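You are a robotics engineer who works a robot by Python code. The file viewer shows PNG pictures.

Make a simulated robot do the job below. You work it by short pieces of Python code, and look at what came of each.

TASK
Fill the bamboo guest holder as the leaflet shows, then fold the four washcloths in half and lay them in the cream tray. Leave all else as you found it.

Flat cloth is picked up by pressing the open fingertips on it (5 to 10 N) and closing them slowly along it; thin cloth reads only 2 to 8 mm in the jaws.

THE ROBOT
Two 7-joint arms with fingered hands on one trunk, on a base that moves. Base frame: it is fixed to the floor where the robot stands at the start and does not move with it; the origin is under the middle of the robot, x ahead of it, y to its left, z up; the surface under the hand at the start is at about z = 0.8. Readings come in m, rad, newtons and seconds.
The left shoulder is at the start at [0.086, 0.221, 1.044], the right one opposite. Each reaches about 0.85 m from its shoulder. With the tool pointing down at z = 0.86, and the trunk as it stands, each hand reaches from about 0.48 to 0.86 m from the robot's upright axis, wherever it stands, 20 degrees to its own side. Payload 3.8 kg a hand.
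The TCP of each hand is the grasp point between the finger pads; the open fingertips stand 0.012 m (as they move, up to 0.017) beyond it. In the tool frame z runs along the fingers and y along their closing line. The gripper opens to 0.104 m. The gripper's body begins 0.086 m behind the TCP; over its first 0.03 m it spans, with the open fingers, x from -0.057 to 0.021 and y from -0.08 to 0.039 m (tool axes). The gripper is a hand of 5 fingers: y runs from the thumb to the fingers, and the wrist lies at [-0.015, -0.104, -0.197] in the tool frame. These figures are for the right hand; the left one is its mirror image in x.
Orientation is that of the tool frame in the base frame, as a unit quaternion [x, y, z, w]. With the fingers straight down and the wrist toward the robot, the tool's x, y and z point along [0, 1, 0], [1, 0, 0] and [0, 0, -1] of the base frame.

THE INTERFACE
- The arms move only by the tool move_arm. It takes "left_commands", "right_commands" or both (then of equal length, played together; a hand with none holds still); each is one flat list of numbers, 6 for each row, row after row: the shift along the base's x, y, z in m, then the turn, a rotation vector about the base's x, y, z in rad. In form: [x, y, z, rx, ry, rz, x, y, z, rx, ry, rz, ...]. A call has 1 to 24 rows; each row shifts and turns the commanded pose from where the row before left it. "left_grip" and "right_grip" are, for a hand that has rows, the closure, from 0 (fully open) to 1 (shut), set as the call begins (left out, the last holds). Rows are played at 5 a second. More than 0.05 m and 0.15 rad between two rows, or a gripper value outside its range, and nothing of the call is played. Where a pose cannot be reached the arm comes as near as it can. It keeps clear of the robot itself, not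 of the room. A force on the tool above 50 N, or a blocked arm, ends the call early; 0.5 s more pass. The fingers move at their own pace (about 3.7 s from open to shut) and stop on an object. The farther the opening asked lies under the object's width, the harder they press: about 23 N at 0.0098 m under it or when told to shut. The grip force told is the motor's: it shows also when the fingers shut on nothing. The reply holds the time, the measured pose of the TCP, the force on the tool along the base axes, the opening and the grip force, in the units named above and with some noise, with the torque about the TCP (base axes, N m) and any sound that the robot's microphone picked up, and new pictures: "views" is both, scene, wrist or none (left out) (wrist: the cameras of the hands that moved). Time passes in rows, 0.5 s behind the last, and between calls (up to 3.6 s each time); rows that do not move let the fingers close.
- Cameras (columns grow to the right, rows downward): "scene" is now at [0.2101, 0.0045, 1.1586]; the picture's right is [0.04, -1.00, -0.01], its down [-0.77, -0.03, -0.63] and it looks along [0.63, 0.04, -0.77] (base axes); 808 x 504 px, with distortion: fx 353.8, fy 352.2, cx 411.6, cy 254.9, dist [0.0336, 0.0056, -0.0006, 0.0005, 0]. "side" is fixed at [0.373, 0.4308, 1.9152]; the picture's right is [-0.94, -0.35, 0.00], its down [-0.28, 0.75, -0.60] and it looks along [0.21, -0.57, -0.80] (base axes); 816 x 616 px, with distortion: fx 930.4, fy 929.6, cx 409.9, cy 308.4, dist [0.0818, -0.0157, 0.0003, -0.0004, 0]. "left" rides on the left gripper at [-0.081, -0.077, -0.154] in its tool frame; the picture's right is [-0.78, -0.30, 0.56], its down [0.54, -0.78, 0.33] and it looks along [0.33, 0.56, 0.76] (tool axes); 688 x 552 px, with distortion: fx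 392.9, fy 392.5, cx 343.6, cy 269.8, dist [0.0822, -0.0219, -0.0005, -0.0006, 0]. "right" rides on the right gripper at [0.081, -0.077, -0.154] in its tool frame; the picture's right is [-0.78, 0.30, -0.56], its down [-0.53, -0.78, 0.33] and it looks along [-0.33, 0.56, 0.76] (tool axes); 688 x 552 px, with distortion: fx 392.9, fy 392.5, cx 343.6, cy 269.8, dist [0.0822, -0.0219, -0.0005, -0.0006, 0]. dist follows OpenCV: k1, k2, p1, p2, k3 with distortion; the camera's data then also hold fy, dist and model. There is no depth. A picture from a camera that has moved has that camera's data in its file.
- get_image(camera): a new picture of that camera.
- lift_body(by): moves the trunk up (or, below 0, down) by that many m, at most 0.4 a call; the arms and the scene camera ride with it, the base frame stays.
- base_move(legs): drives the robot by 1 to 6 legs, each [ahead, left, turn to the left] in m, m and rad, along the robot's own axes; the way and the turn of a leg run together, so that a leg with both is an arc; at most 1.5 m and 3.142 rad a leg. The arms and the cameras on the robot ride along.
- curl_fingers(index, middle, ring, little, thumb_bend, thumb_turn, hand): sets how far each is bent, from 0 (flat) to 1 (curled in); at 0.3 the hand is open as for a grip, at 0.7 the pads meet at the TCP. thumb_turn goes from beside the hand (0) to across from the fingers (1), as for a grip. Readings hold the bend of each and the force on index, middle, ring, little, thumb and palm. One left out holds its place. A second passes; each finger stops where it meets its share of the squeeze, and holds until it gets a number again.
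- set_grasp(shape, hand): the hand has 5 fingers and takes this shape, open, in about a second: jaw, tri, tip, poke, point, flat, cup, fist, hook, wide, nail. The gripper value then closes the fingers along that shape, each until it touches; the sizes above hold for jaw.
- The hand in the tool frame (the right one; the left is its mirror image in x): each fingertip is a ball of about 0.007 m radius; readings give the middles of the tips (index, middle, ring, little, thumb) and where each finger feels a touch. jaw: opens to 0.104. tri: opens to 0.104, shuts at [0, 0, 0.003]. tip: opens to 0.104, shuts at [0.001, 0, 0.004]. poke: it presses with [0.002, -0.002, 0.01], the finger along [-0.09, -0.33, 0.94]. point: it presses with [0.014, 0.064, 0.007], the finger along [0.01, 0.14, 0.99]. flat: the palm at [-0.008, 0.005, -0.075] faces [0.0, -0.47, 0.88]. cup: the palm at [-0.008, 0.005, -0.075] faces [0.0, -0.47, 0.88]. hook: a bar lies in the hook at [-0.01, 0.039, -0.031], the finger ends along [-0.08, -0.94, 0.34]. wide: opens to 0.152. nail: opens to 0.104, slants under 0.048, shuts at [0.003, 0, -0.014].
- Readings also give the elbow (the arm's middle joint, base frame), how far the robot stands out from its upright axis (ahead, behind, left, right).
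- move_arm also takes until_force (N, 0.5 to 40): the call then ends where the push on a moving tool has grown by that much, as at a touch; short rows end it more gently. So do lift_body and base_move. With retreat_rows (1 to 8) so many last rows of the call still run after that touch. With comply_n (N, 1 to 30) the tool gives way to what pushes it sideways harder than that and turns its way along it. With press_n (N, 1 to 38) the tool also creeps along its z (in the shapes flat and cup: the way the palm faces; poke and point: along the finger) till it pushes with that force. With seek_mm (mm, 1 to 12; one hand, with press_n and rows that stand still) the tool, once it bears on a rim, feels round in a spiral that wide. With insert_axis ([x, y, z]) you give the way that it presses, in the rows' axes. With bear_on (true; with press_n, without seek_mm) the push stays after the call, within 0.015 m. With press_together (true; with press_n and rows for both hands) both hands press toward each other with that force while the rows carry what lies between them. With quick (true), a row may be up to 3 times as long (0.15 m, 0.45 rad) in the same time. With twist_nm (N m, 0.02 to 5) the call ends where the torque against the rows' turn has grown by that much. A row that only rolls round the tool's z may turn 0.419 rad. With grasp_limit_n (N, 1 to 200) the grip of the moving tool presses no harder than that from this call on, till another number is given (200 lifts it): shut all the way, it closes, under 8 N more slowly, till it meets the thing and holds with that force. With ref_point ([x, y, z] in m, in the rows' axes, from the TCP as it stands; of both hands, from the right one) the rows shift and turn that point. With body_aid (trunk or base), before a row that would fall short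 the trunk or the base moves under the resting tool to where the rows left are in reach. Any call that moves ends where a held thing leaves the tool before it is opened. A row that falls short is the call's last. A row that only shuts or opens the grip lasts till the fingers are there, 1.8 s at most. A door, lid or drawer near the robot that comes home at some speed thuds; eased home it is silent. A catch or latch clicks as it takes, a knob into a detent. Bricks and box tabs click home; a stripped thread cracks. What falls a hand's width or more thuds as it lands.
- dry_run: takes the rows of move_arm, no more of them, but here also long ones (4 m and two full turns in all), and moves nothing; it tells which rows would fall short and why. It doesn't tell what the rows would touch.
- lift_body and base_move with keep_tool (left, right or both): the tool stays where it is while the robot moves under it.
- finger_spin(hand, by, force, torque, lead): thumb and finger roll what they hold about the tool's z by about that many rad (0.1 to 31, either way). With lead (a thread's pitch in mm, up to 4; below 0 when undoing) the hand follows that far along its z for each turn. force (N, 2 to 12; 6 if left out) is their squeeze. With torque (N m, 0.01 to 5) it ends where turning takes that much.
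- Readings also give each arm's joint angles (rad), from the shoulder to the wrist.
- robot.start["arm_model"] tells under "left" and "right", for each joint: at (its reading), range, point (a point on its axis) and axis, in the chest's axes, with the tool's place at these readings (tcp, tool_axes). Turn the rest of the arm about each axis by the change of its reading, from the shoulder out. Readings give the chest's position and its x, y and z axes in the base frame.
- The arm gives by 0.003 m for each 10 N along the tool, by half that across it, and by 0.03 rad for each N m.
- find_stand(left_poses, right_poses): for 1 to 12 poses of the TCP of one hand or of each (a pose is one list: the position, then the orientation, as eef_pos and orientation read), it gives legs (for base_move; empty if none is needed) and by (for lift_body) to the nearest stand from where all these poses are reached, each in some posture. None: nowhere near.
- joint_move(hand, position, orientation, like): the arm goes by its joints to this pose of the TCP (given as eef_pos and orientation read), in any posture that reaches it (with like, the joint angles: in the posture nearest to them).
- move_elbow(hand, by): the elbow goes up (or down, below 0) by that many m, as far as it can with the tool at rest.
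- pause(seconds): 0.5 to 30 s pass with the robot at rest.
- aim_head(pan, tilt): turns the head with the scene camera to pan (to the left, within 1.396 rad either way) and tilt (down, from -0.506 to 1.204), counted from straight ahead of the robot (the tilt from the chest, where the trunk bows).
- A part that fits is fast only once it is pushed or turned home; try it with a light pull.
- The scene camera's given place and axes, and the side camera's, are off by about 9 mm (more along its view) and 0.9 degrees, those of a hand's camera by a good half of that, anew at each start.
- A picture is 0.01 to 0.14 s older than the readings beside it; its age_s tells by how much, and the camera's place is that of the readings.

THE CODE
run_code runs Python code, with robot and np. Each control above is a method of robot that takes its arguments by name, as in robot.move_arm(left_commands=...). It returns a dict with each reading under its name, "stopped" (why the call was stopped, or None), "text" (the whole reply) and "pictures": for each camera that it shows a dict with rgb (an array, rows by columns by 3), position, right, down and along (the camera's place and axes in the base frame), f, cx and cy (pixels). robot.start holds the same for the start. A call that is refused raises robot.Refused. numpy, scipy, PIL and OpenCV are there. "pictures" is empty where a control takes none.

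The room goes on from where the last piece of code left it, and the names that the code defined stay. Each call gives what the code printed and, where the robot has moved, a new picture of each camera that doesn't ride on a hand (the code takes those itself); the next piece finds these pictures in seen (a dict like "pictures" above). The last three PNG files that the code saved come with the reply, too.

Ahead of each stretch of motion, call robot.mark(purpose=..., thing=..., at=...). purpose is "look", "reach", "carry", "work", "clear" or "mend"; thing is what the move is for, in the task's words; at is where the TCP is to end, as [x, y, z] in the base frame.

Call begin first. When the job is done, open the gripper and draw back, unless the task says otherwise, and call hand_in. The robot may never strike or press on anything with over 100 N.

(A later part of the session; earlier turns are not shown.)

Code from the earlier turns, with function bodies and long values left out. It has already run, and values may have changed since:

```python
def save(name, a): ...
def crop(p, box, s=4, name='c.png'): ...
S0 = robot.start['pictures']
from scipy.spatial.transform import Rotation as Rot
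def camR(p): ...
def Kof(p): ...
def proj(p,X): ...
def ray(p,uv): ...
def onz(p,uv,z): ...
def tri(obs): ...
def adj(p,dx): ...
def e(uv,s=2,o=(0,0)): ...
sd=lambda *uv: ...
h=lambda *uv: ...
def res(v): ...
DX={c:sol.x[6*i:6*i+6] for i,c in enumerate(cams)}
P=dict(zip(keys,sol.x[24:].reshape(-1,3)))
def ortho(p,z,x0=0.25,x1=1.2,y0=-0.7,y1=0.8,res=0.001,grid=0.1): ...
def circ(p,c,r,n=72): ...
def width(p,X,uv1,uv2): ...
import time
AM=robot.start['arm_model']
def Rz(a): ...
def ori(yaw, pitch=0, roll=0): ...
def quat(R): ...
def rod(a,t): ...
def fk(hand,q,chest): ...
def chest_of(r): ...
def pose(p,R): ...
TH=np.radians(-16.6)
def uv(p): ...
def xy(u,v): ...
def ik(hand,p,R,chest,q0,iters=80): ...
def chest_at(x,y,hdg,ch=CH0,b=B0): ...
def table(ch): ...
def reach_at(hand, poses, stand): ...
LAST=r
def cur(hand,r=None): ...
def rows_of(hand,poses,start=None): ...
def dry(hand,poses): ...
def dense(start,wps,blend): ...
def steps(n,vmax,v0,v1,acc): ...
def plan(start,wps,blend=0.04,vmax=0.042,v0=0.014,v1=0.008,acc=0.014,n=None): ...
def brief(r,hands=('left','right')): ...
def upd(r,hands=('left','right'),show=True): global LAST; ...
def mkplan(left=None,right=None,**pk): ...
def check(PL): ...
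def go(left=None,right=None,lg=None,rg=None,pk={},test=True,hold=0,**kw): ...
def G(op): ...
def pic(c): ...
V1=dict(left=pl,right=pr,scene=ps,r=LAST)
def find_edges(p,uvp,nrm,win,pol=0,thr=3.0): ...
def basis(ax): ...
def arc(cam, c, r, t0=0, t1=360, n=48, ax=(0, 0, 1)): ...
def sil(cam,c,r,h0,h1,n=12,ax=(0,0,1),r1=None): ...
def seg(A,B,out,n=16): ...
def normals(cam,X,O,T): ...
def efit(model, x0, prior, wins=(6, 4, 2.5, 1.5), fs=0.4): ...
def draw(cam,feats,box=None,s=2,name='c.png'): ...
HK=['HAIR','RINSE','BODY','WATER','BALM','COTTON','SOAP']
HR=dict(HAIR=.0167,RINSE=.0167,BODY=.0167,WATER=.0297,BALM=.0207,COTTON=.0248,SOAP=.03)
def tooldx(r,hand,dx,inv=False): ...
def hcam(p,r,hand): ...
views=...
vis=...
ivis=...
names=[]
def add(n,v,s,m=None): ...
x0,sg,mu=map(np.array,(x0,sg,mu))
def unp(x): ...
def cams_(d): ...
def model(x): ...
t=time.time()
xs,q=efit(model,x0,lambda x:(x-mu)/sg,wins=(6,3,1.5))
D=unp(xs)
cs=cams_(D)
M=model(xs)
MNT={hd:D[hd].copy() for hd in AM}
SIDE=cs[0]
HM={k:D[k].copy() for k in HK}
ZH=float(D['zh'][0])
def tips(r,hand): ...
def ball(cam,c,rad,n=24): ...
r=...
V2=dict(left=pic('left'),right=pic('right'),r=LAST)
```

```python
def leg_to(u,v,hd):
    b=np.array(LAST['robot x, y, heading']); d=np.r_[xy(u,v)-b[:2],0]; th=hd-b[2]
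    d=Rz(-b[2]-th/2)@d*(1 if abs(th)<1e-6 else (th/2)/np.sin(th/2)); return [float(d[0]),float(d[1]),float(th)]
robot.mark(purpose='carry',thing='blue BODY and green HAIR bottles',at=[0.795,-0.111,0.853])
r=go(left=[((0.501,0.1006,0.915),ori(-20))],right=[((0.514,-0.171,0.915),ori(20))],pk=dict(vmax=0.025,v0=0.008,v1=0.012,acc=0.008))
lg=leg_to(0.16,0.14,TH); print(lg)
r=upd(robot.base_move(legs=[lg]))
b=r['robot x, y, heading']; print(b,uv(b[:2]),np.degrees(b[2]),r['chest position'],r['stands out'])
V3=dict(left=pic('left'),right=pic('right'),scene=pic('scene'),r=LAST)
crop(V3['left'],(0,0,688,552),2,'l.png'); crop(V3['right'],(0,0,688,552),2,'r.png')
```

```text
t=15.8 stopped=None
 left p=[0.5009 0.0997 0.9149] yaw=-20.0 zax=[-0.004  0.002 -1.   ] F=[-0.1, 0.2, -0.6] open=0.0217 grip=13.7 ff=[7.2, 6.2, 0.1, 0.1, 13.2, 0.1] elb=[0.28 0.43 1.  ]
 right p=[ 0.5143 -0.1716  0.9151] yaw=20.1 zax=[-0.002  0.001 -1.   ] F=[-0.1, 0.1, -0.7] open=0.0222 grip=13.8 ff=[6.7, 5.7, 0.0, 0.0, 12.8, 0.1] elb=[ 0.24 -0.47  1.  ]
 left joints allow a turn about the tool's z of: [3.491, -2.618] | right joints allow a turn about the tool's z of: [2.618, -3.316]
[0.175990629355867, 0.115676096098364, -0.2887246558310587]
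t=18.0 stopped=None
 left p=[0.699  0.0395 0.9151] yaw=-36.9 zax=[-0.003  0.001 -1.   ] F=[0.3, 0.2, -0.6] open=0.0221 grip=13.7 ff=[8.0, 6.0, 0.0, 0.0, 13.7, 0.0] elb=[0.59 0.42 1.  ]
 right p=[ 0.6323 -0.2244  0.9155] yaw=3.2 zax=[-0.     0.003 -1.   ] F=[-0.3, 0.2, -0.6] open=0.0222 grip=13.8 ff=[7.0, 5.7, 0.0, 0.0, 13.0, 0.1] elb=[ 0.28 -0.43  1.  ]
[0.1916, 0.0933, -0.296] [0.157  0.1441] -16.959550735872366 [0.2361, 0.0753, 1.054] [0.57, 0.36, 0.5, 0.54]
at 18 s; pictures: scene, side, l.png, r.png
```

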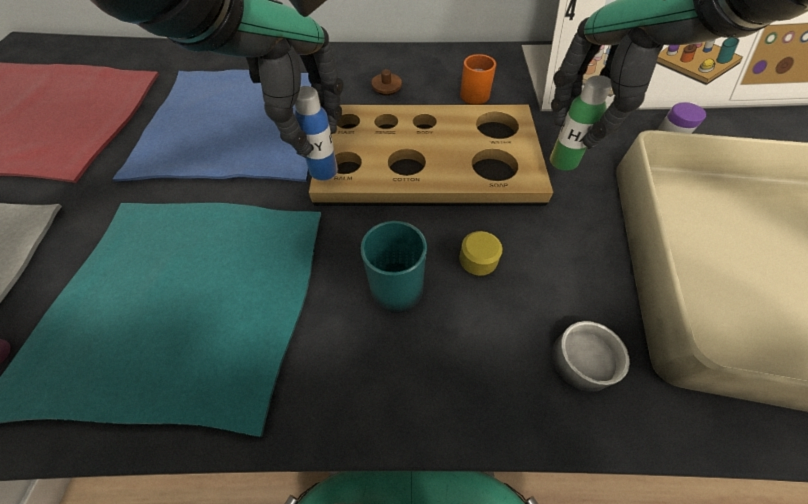

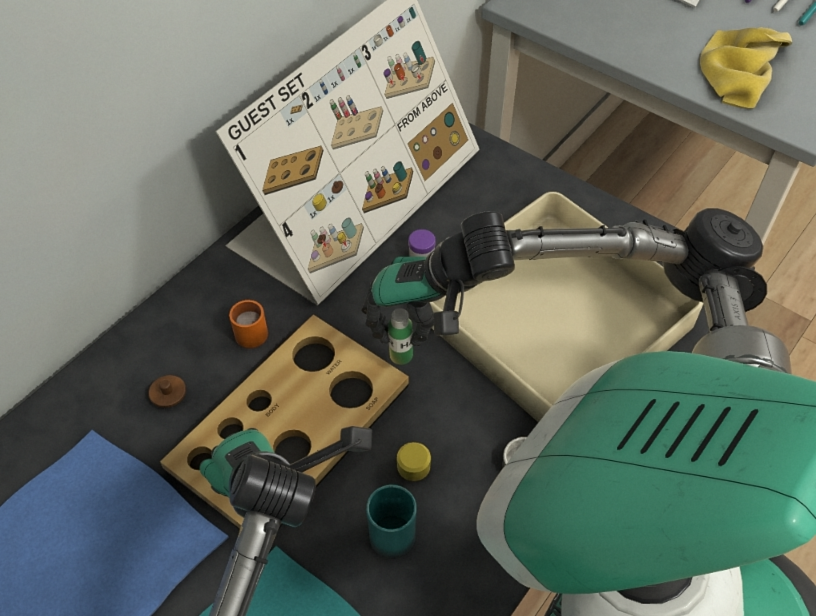

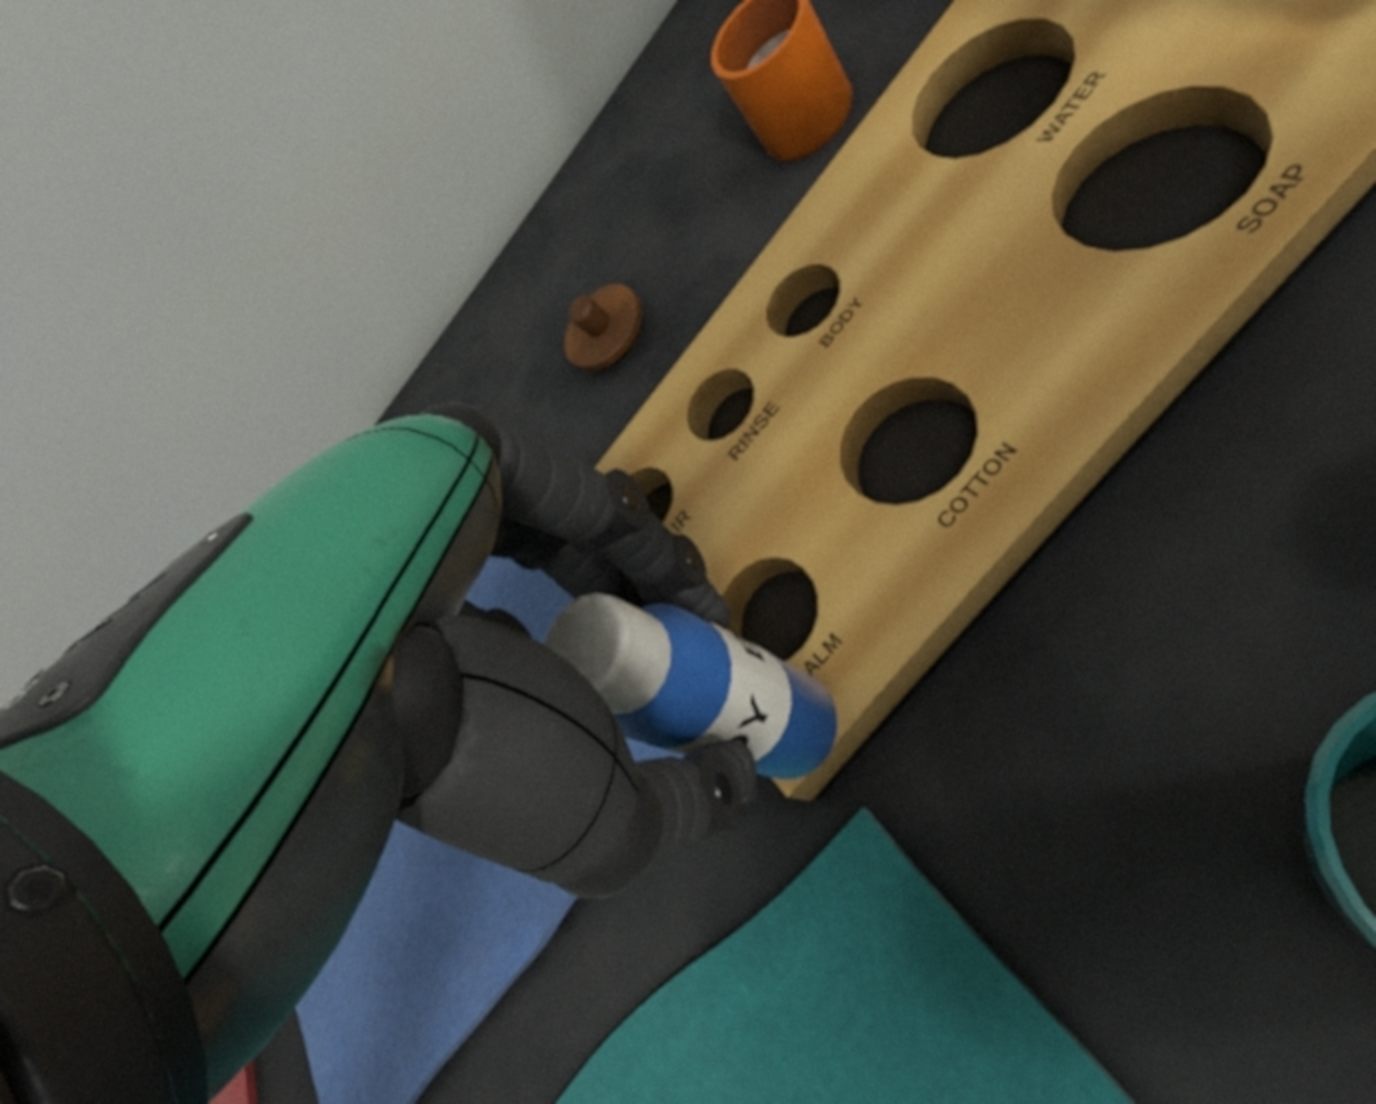

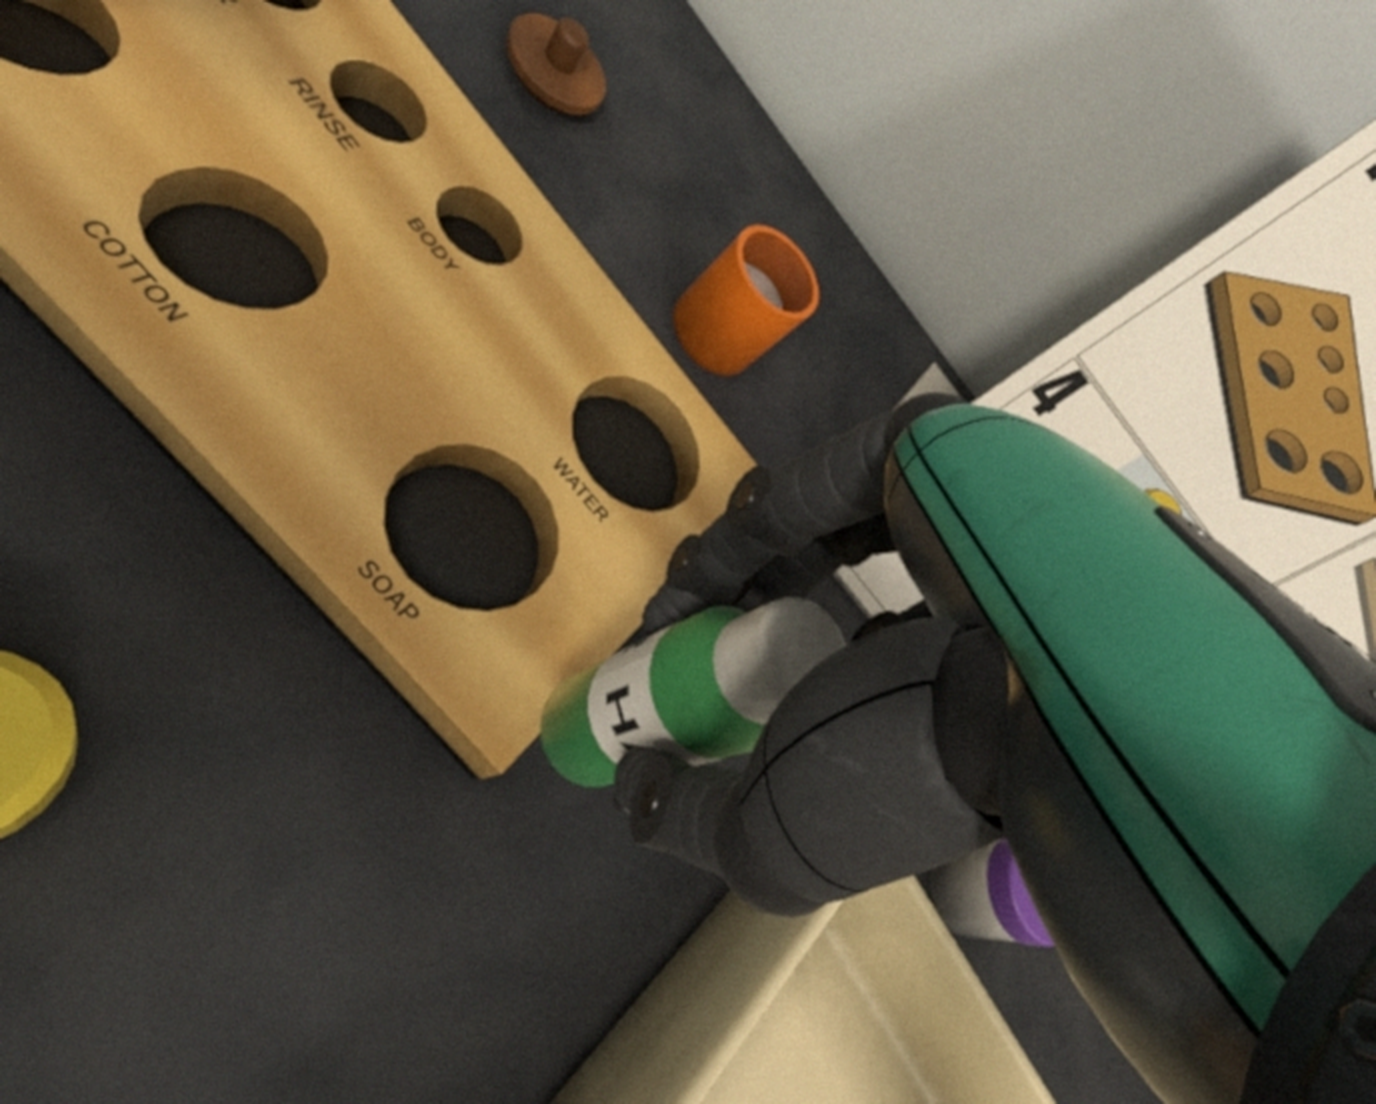

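```python
Rs0=camR(S0['scene']); MSC=np.r_[Rs0.T@MNT['scene'][:3],Rs0.T@MNT['scene'][3:]]
def scam(p): R=camR(p); return adj(p,np.r_[R@MSC[:3],R@MSC[3:]])
def sidecam(p): q=dict(SIDE); q['rgb']=p['rgb']; return q
def holes(cam,ks,n=28): return [(cam,arc(cam,np.r_[HM[k][:2],ZH],HM[k][2],n=n),1) for k in ks]
def register(cam,ks,x0=np.zeros(6),sp=0.004,sr=0.005,wins=(8,4,2,1.5),extra=None):
    s=np.array([sp]*3+[sr]*3)
    def m(x):
        c=adj(cam,x); return holes(c,ks)+(extra(c) if extra else [])
    x,q=efit(m,x0,lambda x:(x-x0)/s,wins=wins)
    return adj(cam,x),x,q
# bottle's label heights from the standing pictures
def mb(x):
    out=[]
    for i,k in ((4,'blue'),(6,'green'),(5,'green'),(1,'blue'),(2,'green')):
        cam=cs[i]; c=D[k]
        out+=[(cam,arc(cam,np.r_[c,x[0]],0.0164,-60,60,12),0),(cam,arc(cam,np.r_[c,x[1]],0.0164,-60,60,12),0),(cam,arc(cam,np.r_[c,x[2]],0.0113,-60,60,12),0),(cam,arc(cam,np.r_[c,x[3]],0.0156,-60,60,12),0)]
    return out
xb,q=efit(mb,[0.856,0.831,0.875,0.804],lambda x:x*0,wins=(5,3,1.5)); print(xb,q)
ZT=0.802
BT=dict(l1=xb[0]-ZT,l0=xb[1]-ZT,c0=xb[2]-ZT,b=xb[3]-ZT,top=0.893-ZT)
def bottle(cam,c,ax,full=True):
    c=np.array(c); ax=np.array(ax)/np.linalg.norm(ax)
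    return [(cam,arc(cam,c+BT['l1']*ax,0.0164,-70,70,14,ax),0),(cam,arc(cam,c+BT['l0']*ax,0.0164,-70,70,14,ax),0),(cam,arc(cam,c+BT['c0']*ax,0.0113,-70,70,12,ax),0),
            (cam,sil(cam,c,0.0163,0.008,0.06,12,ax),0),(cam,sil(cam,c,0.0113,BT['c0']+.003,BT['top']-.002,5,ax),0),(cam,arc(cam,c+BT['top']*ax,0.0113,110,250,10,ax),0),(cam,arc(cam,c+BT['b']*ax,0.0156,-70,70,12,ax),0)]
cl,xl,q=register(hcam(V3['left'],V3['r'],'left'),['RINSE','BODY','WATER','SOAP','COTTON']); print('L',xl,q)
cr,xr,q=register(hcam(V3['right'],V3['r'],'right'),['RINSE','BODY','WATER','SOAP','COTTON']); print('R',xr,q)
csn,xsn,q=register(scam(V3['scene']),['RINSE','BODY','WATER','SOAP','COTTON']); print('S',xsn,q)
def told2w(cam_adj,x,p):
    c0=cam_adj['position']-x[:3]; return cam_adj['position']+Rot.from_rotvec(x[3:]).apply(p-c0)
def fit_held(shape,cams,c0,sp=0.004,st=0.03,wins=(6,3,1.5),ax0=(0,0)):
    x0=np.r_[c0,ax0]; s=np.array([sp,sp,0.0015,st,st])
    x,q=efit(lambda x:sum([shape(cam,x[:3],[x[3],x[4],1]) for cam in cams],[]),x0,lambda x:(x-x0)/s,wins=wins)
    return x,q
sdn=sidecam(seen['side'])
for hd,cam,x,oc in (('left',cl,xl,[csn]),('right',cr,xr,[csn,sdn])):
    tw=told2w(cam,x,cur(hd)[0]); c0=tw-[0,0,0.853-ZT]
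    for cc in ([cam],[cam]+oc):
        xh,q=fit_held(bottle,cc,c0); print(hd,'tcpW-told',tw-cur(hd)[0],'bottom-tcp',xh[:3]-tw,'tilt',xh[3:],q)
    draw(cam,[f[1] for f in bottle(cam,xh[:3],[xh[3],xh[4],1])+holes(cam,HK)],(200,120,560,440),3,hd[0]+'.png')
```

```text
[0.8611 0.8306 0.8778 0.7999] (224, 0.16)
L [-0.0015  0.0007  0.0022  0.0019  0.001   0.0006] (140, 0.11)
R [-0.0001  0.0004 -0.0007  0.0012  0.0008 -0.003 ] (140, 0.16)
S [ 0.0001  0.0005  0.0012  0.0015  0.0004 -0.0001] (140, 0.05)
left tcpW-told [-0.0017  0.0011  0.0021] bottom-tcp [ 0.0001  0.0016 -0.0534] tilt [ 0.0049 -0.0299] (77, 0.18)
left tcpW-told [-0.0017  0.0011  0.0021] bottom-tcp [ 0.      0.0016 -0.0532] tilt [ 0.004  -0.0311] (163, 0.23)
right tcpW-told [-0.0004  0.0003 -0.0008] bottom-tcp [-0.0006 -0.0012 -0.0505] tilt [0.0077 0.022 ] (75, 0.22)
right tcpW-told [-0.0004  0.0003 -0.0008] bottom-tcp [-0.0006 -0.0009 -0.05  ] tilt [0.0053 0.0212] (256, 0.26)
at 18 s; pictures: l.png, r.png
```

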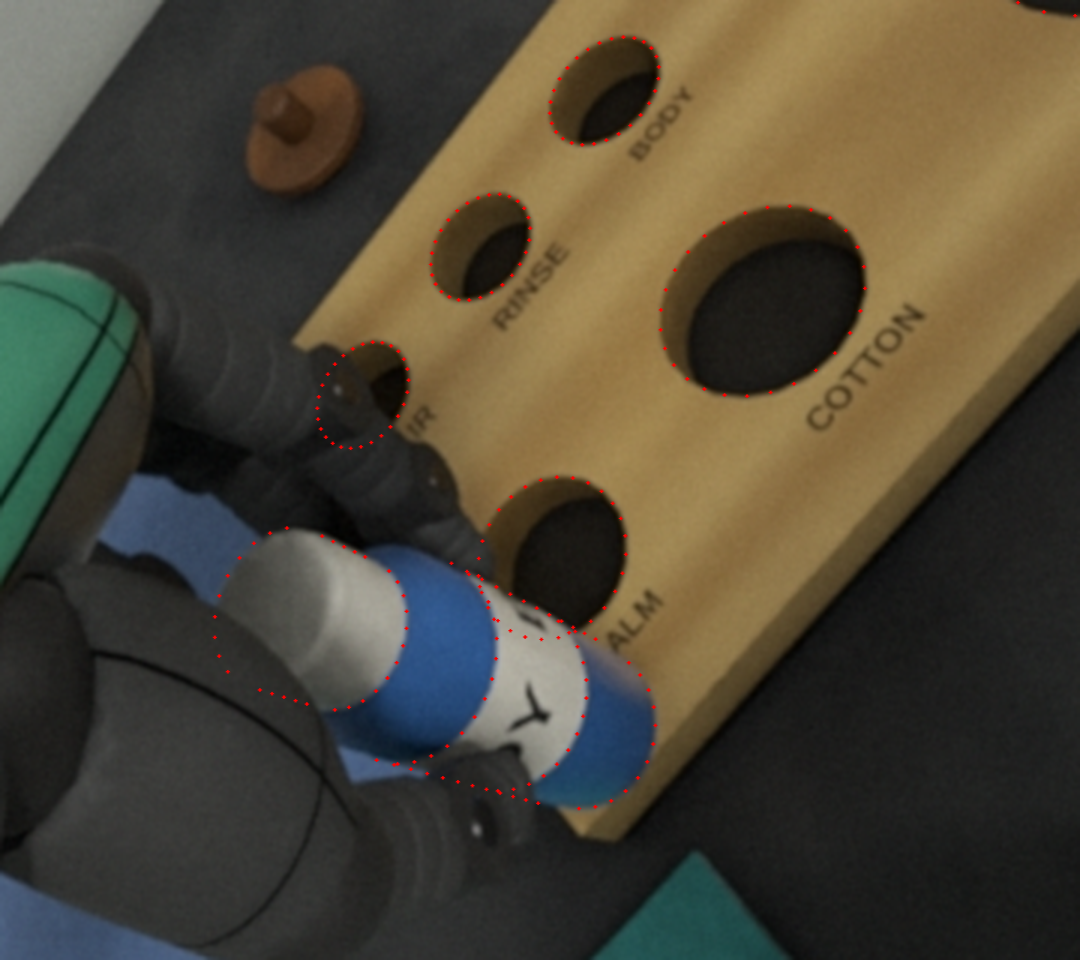

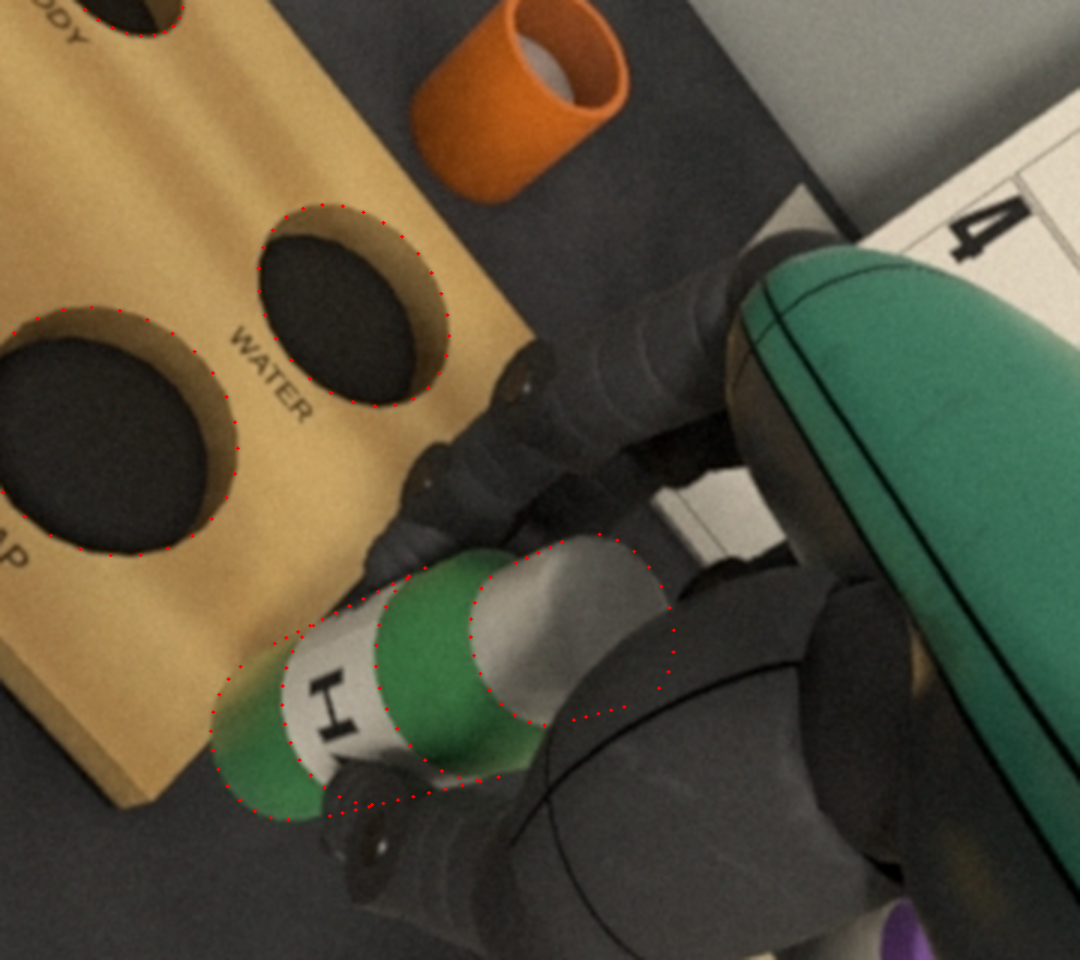

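```python
HELD={}; OFF={}
def set_held(hd,cam,x,xh,r=None):
    p,R=cur(hd,r); tw=told2w(cam,x,p); Rw=Rot.from_rotvec(x[3:]).as_matrix()@R
    ax=np.array([xh[3],xh[4],1]); ax/=np.linalg.norm(ax)
    HELD[hd]=(Rw.T@(xh[:3]-tw),Rw.T@ax); OFF[hd]=(tw-p,x[3:].copy())
def place_pose(hd,c,yaw,R=None):
    # told pose that puts the held thing's foot at c, upright
    o,a=HELD[hd]; Rw=ori(yaw) if R is None else R; aw=Rw@a
    Rw=Rot.from_rotvec(np.cross(aw,[0,0,1.])).as_matrix()@Rw
    return np.array(c)-Rw@o-OFF[hd][0], Rot.from_rotvec(-OFF[hd][1]).as_matrix()@Rw
for hd,cam,x,oc in (('left',cl,xl,[csn]),('right',cr,xr,[csn,sdn])):
    tw=told2w(cam,x,cur(hd)[0]); xh,q=fit_held(bottle,[cam]+oc,tw-[0,0,0.853-ZT]); set_held(hd,cam,x,xh)
def survey(hd,shape,ks,others=('scene',),sks=None,box=(200,150,520,450),wins=(5,2.5,1.5)):
    cam0=hcam(pic(hd),LAST,hd); p,R=cur(hd)
    x0=np.r_[OFF[hd][0]+np.cross(OFF[hd][1],cam0['position']-p),OFF[hd][1]]
    cam,x,q=register(cam0,ks,x0,sp=0.0015,sr=0.002,wins=(6,3,1.5)) if ks else (adj(cam0,x0),x0,None)
    cams=[cam]
    if 'scene' in others: cams.append(adj(scam(pic('scene')),xsn))
    if 'side' in others: cams.append(sidecam(pic('side')))
    tw=told2w(cam,x,p); Rw=Rot.from_rotvec(x[3:]).as_matrix()@R
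    a=Rw@HELD[hd][1]
    xh,q2=fit_held(shape,cams,tw+Rw@HELD[hd][0],sp=0.002,st=0.02,wins=wins,ax0=a[:2]/a[2])
    set_held(hd,cam,x,xh)
    print(hd,'off',OFF[hd][0],OFF[hd][1],q,'foot',xh[:3],'tilt',xh[3:],q2)
    F=lambda c:[f[1] for f in shape(c,xh[:3],[xh[3],xh[4],1])+holes(c,HK)]
    draw(cam,F(cam),box,3,hd[0]+'.png')
    for c,nm in zip(cams[1:],others):
        u=proj(c,xh[:3]+[0,0,0.02])[0]; draw(c,F(c),(u[0]-80,u[1]-60,u[0]+80,u[1]+60),6,nm+'_z.png')
    return xh
robot.mark(purpose='carry',thing='blue BODY bottle',at=[0.795,-0.111,0.855])
tp=place_pose('left',np.r_[HM['BODY'][:2],ZH+0.012],-45)
r=go(left=[(tp[0]+[-0.008,0.012,0.022],tp[1]),tp],pk=dict(blend=0.03,v1=0.005))
xh=survey('left',bottle,['WATER','SOAP','COTTON']); print(xh[:2]-HM['BODY'][:2])
```

```text
t=20.5 stopped=None
 left p=[ 0.7968 -0.1114  0.8882] yaw=-44.9 zax=[-0.004 -0.028 -1.   ] F=[0.1, -0.1, -0.5] open=0.0221 grip=13.9 ff=[8.0, 6.0, 0.0, 0.0, 13.6, 0.1] elb=[0.63 0.28 0.99]
 left joints allow a turn about the tool's z of: [1.396, -1.92]
left off [-0.0018  0.002   0.0016] [0.0023 0.0012 0.0007] (63, 0.19) foot [ 0.7946 -0.109   0.836 ] tilt [ 0.0075 -0.0024] (152, 0.26)
[-0.0005  0.0019]
at 21 s; pictures: scene, side, l.png, scene_z.png
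```

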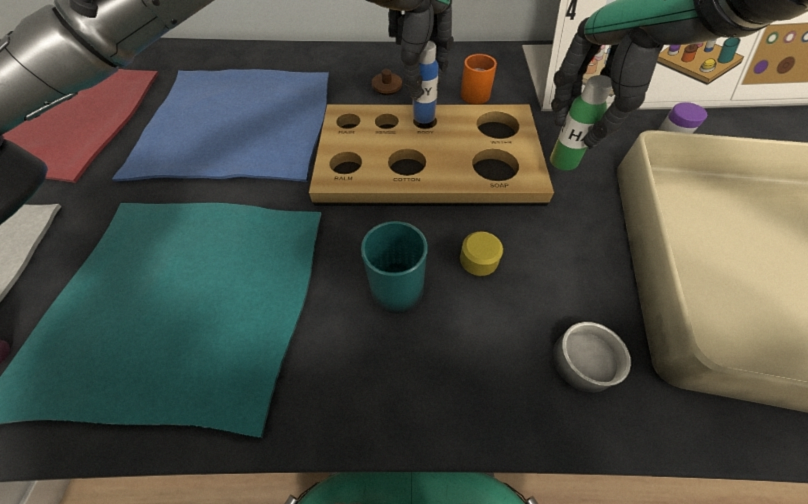

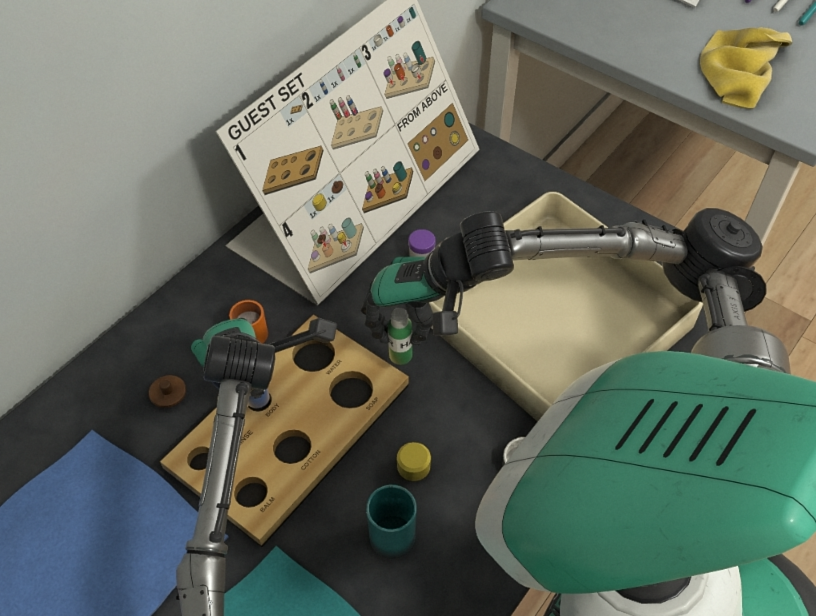

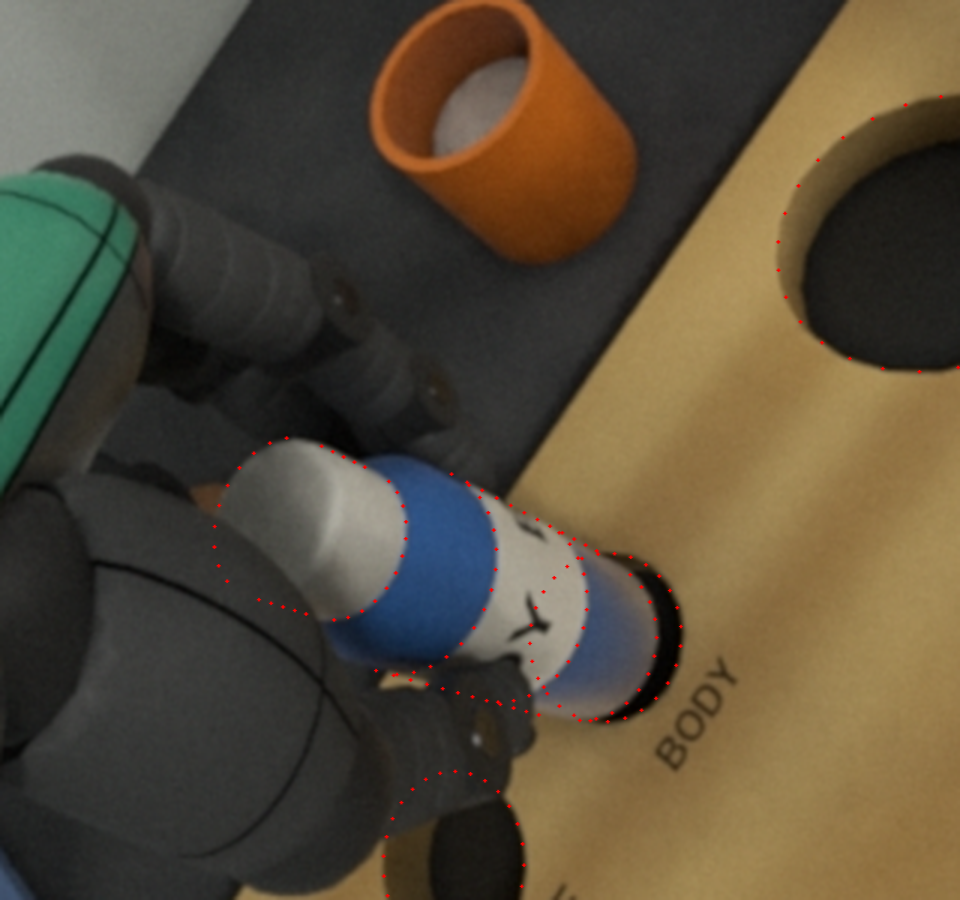

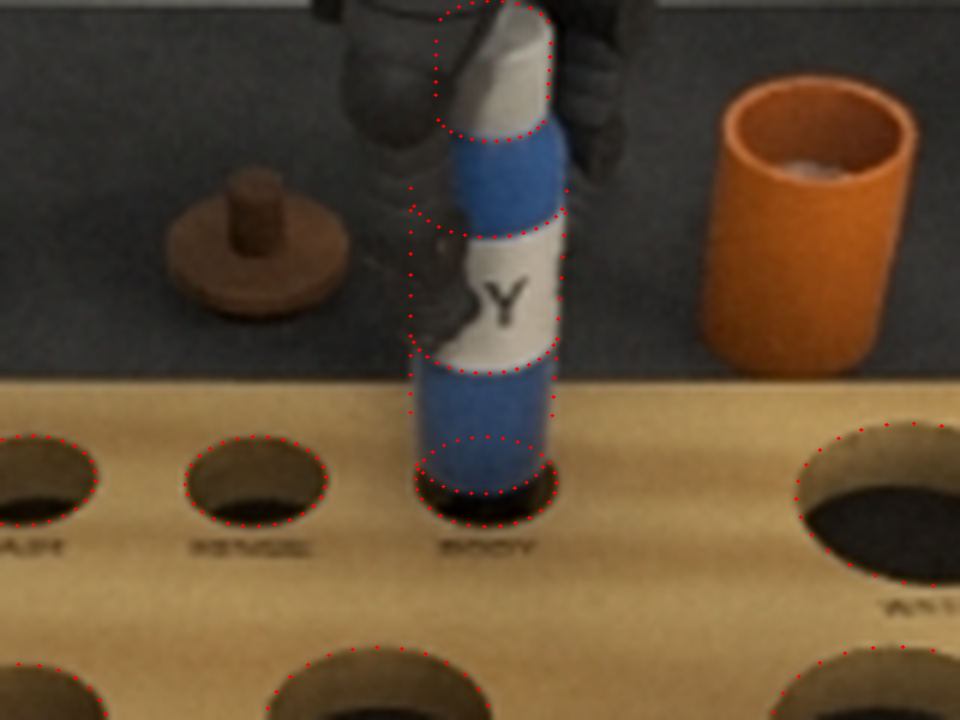

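```python
def yaw_of(hd): R=cur(hd)[1]; return float(np.degrees(np.arctan2(R[1,1],R[0,1])))
def foot(hd):
    p,R=cur(hd); Rw=Rot.from_rotvec(OFF[hd][1]).as_matrix()@R; return p+OFF[hd][0]+Rw@HELD[hd][0]
def lower(hd,c,z1,z2,F=4.0,step=0.005):
    R=Rot.from_rotvec(OFF[hd][1]).as_matrix()@cur(hd)[1]
    n=int(np.ceil((z1-z2)/step)); ps=[place_pose(hd,np.r_[c[:2],z],None,R) for z in np.linspace(z1,z2,n+1)]
    r=upd(robot.move_arm(**{hd+'_commands':rows_of(hd,ps)},until_force=F),[hd]); print('foot',foot(hd)); return r
r=lower('left',HM['BODY'],ZH+0.007,ZT-0.005)
```

```text
t=22.6 stopped=stopped in row 8 (left hand): the force on the tool changed by as much as was asked; the commanded pose now lies on the row's line, as far along as the tool got
 left p=[ 0.7967 -0.1139  0.8629] yaw=-44.9 zax=[ 0.004 -0.031 -1.   ] F=[0.1, -0.2, 0.1] open=0.0217 grip=13.8 ff=[8.4, 5.6, 0.0, 0.0, 13.2, 0.0] elb=[0.62 0.28 0.98]
 left joints allow a turn about the tool's z of: [1.396, -1.92] | stopped in row 8 (left hand): the force on the tool changed by as much as was asked; the commanded pose now lies on the row's line, as far along as the tool got
foot [ 0.7949 -0.1116  0.8107]
at 23 s; pictures: scene, side
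```

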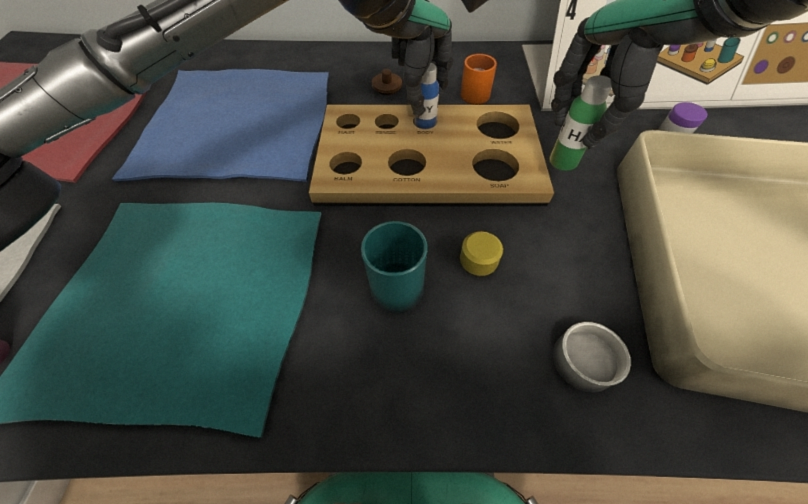

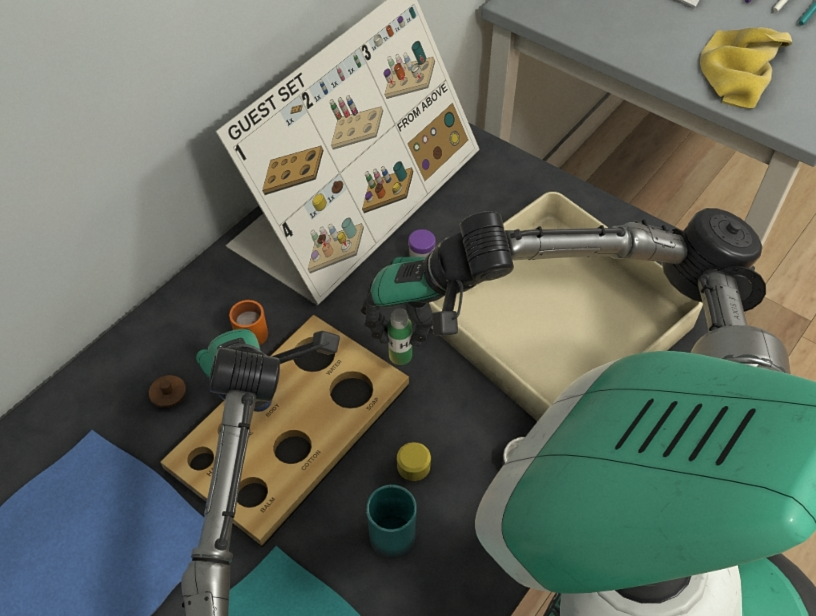

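```python
def md(x):
    return [(c,arc(c,np.r_[HM[k][:2],x[0]],HM[k][2],130,230,12),1) for c in (cl,cr) for k in ('WATER','SOAP','COTTON','BODY')]
print(efit(md,[0.808],lambda x:x*0,wins=(6,3,1.5)))
xh=survey('left',bottle,['WATER','SOAP'])
```

```text
(array([0.8078]), (96, 0.08))
left off [-0.0014  0.0019  0.0014] [0.0023 0.0009 0.0008] (44, 0.21) foot [ 0.7956 -0.1117  0.8104] tilt [-0.006  -0.0001] (138, 0.25)
at 23 s; pictures: l.png, scene_z.png
```

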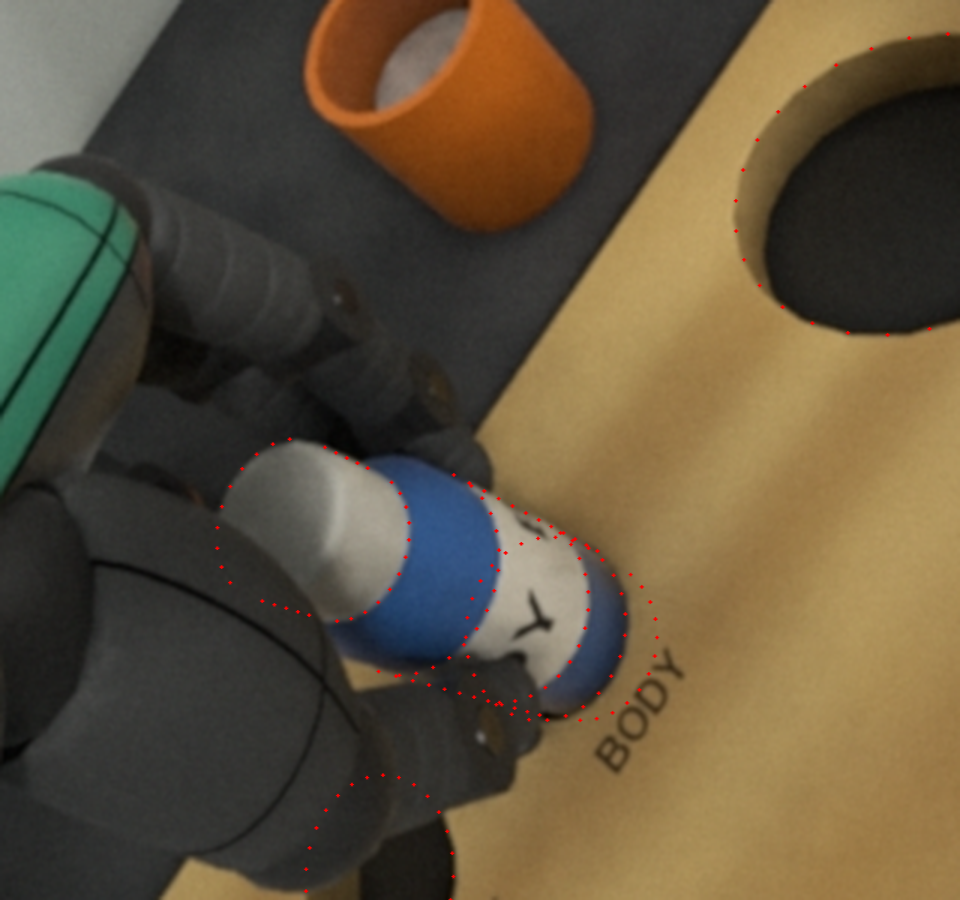

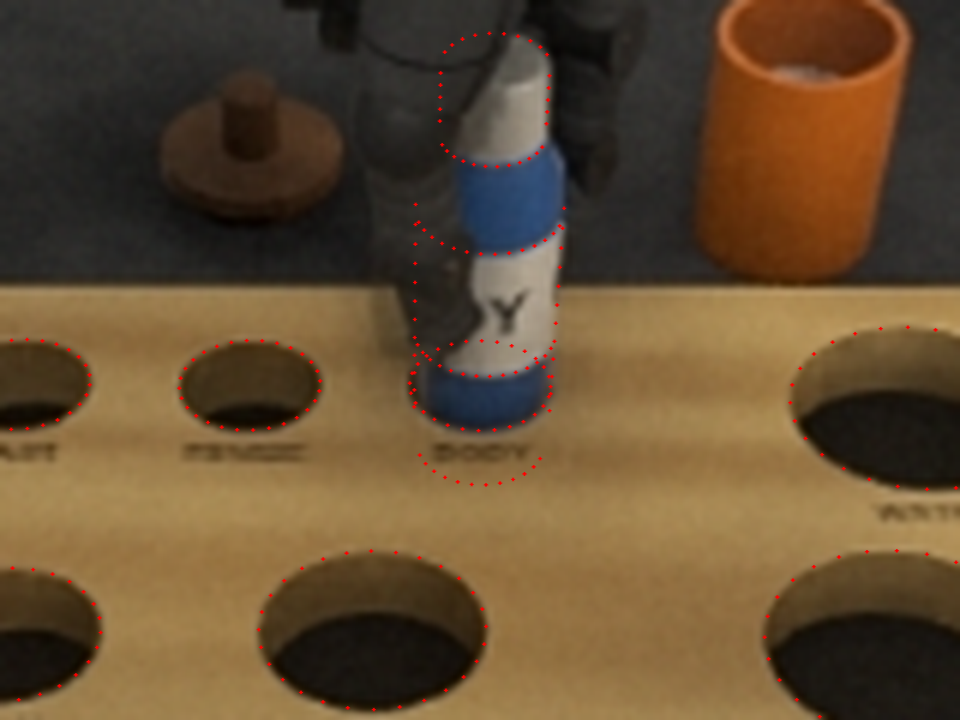

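```python
ZF=0.808
x,q=efit(lambda x:bottle(cs[1],np.r_[x,ZT],[0,0,1])+bottle(cs[2],np.r_[x,ZT],[0,0,1])+bottle(cs[4],np.r_[x,ZT],[0,0,1])[:4],[0.601,0.3837],lambda x:x*0,wins=(4,2,1.5)); print('pink',x,q); PINK=x
def release(hd,op,n=4):
    return upd(robot.move_arm(**{hd+'_commands':[0.]*6*n,hd+'_grip':G(op)}),[hd])
robot.mark(purpose='clear',thing='blue BODY bottle',at=[0.797,-0.114,0.94])
r=release('left',0.05,3)
p,R=cur('left')
robot.mark(purpose='reach',thing='pink RINSE bottle',at=[PINK[0],PINK[1],0.855])
r=go(left=[(p+[0,0,0.085],ori(-45)),((0.66,0.25,0.96),ori(-55)),((PINK[0],PINK[1],0.945),ori(-62)),((PINK[0]+0.001,PINK[1]-0.001,0.925),ori(-62))],pk=dict(blend=[0.03,0.1,0.02]))
print(r['left_joint angles'])
cam=hcam(pic('left'),LAST,'left')
x,q=efit(lambda x:bottle(cam,np.r_[x,ZT-0.0015],[0,0,1]),PINK,lambda x:x*0,wins=(8,4,1.5)); print('pink told',x,q); PINKT=x
_=draw(cam,[f[1] for f in bottle(cam,np.r_[x,ZT-0.0015],[0,0,1])],None,2,'l.png')
```

```text
pink [0.6019 0.3836] (205, 0.23)
t=24.4 stopped=None
 left p=[ 0.7962 -0.1137  0.862 ] yaw=-44.9 zax=[ 0.004 -0.031 -1.   ] F=[0.2, -0.2, 0.2] open=0.0495 grip=0.0 ff=[0.0, 0.1, 0.0, 0.0, 0.0, 0.0] elb=[0.62 0.28 0.98]
 left joints allow a turn about the tool's z of: [1.396, -1.92]
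t=29.0 stopped=None
 left p=[0.6031 0.3827 0.9255] yaw=-61.9 zax=[-0.002 -0.    -1.   ] F=[0.0, 0.3, 0.1] open=0.0495 grip=0.0 ff=[0.0, 0.0, 0.0, 0.1, 0.0, 0.1] elb=[0.25 0.55 1.09]
 left joints allow a turn about the tool's z of: [1.571, -0.698]
[1.637, 2.295, -1.197, 2.265, 2.288, -1.201, -0.85]
pink told [0.6026 0.3831] (95, 0.26)
at 29 s; pictures: scene, side, l.png
```

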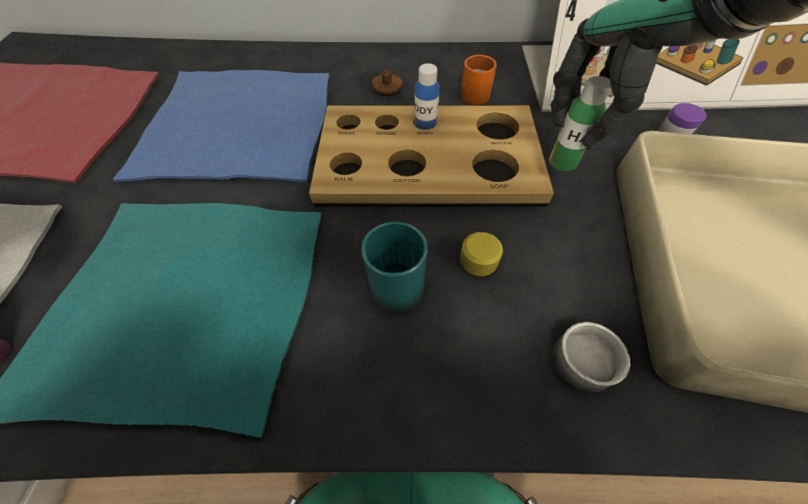

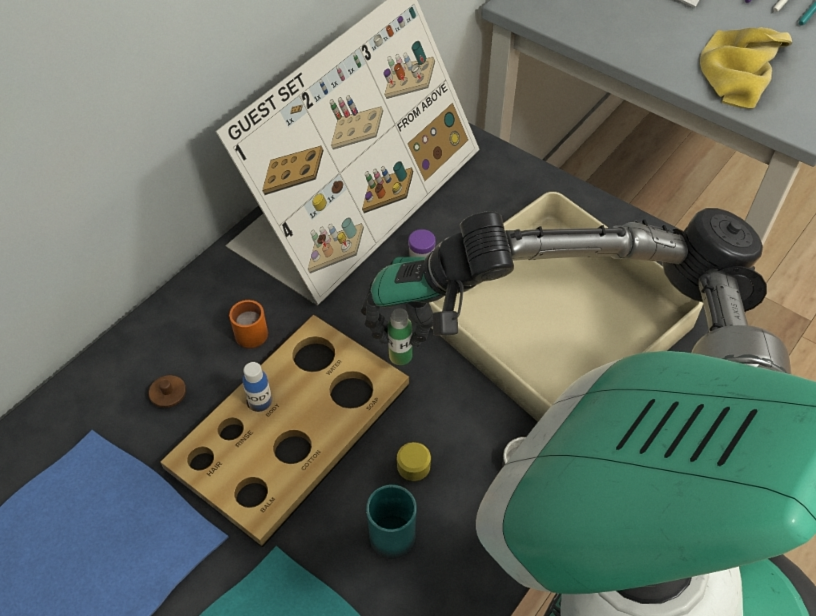

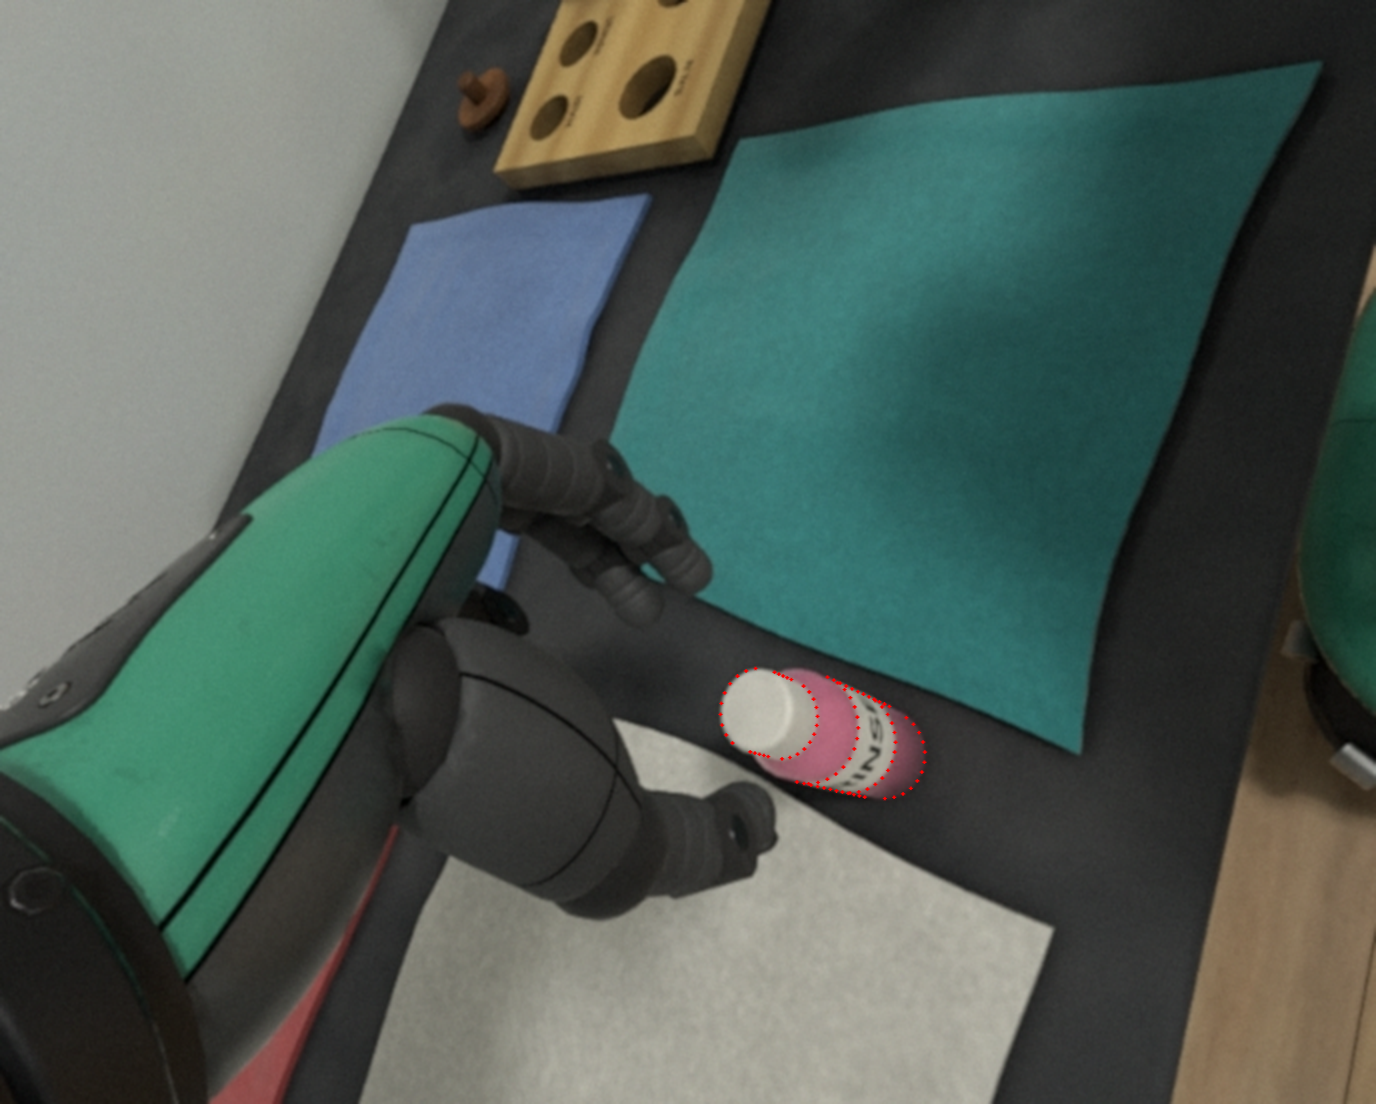

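```python
robot.mark(purpose='carry',thing='green HAIR bottle',at=[0.827,-0.006,0.86])
tp=place_pose('right',np.r_[HM['HAIR'][:2],ZH+0.012],10)
r=go(right=[((0.73,-0.035,0.92),ori(8)),(tp[0]+[-0.012,-0.003,0.022],tp[1]),tp],pk=dict(blend=[0.07,0.02],v1=0.005))
xh=survey('right',bottle,['BALM','HAIR'],others=('scene','side')); print(xh[:2]-HM['HAIR'][:2])
```

```text
t=31.6 stopped=None
 right p=[ 0.828  -0.006   0.8879] yaw=10.1 zax=[-0.001  0.024 -1.   ] F=[-0.4, 0.3, -0.7] open=0.0223 grip=14.3 ff=[8.1, 5.4, 0.0, 0.0, 13.4, 0.1] elb=[ 0.48 -0.24  0.99]
 right joints allow a turn about the tool's z of: [1.396, -1.222]
right off [-0.0001 -0.0018 -0.0006] [ 0.0004  0.0004 -0.003 ] (42, 0.44) foot [ 0.8271 -0.0072  0.8364] tilt [ 0.0157 -0.017 ] (241, 0.3)
[ 0.0002 -0.0012]
at 32 s; pictures: scene, side, r.png, scene_z.png, side_z.png
```

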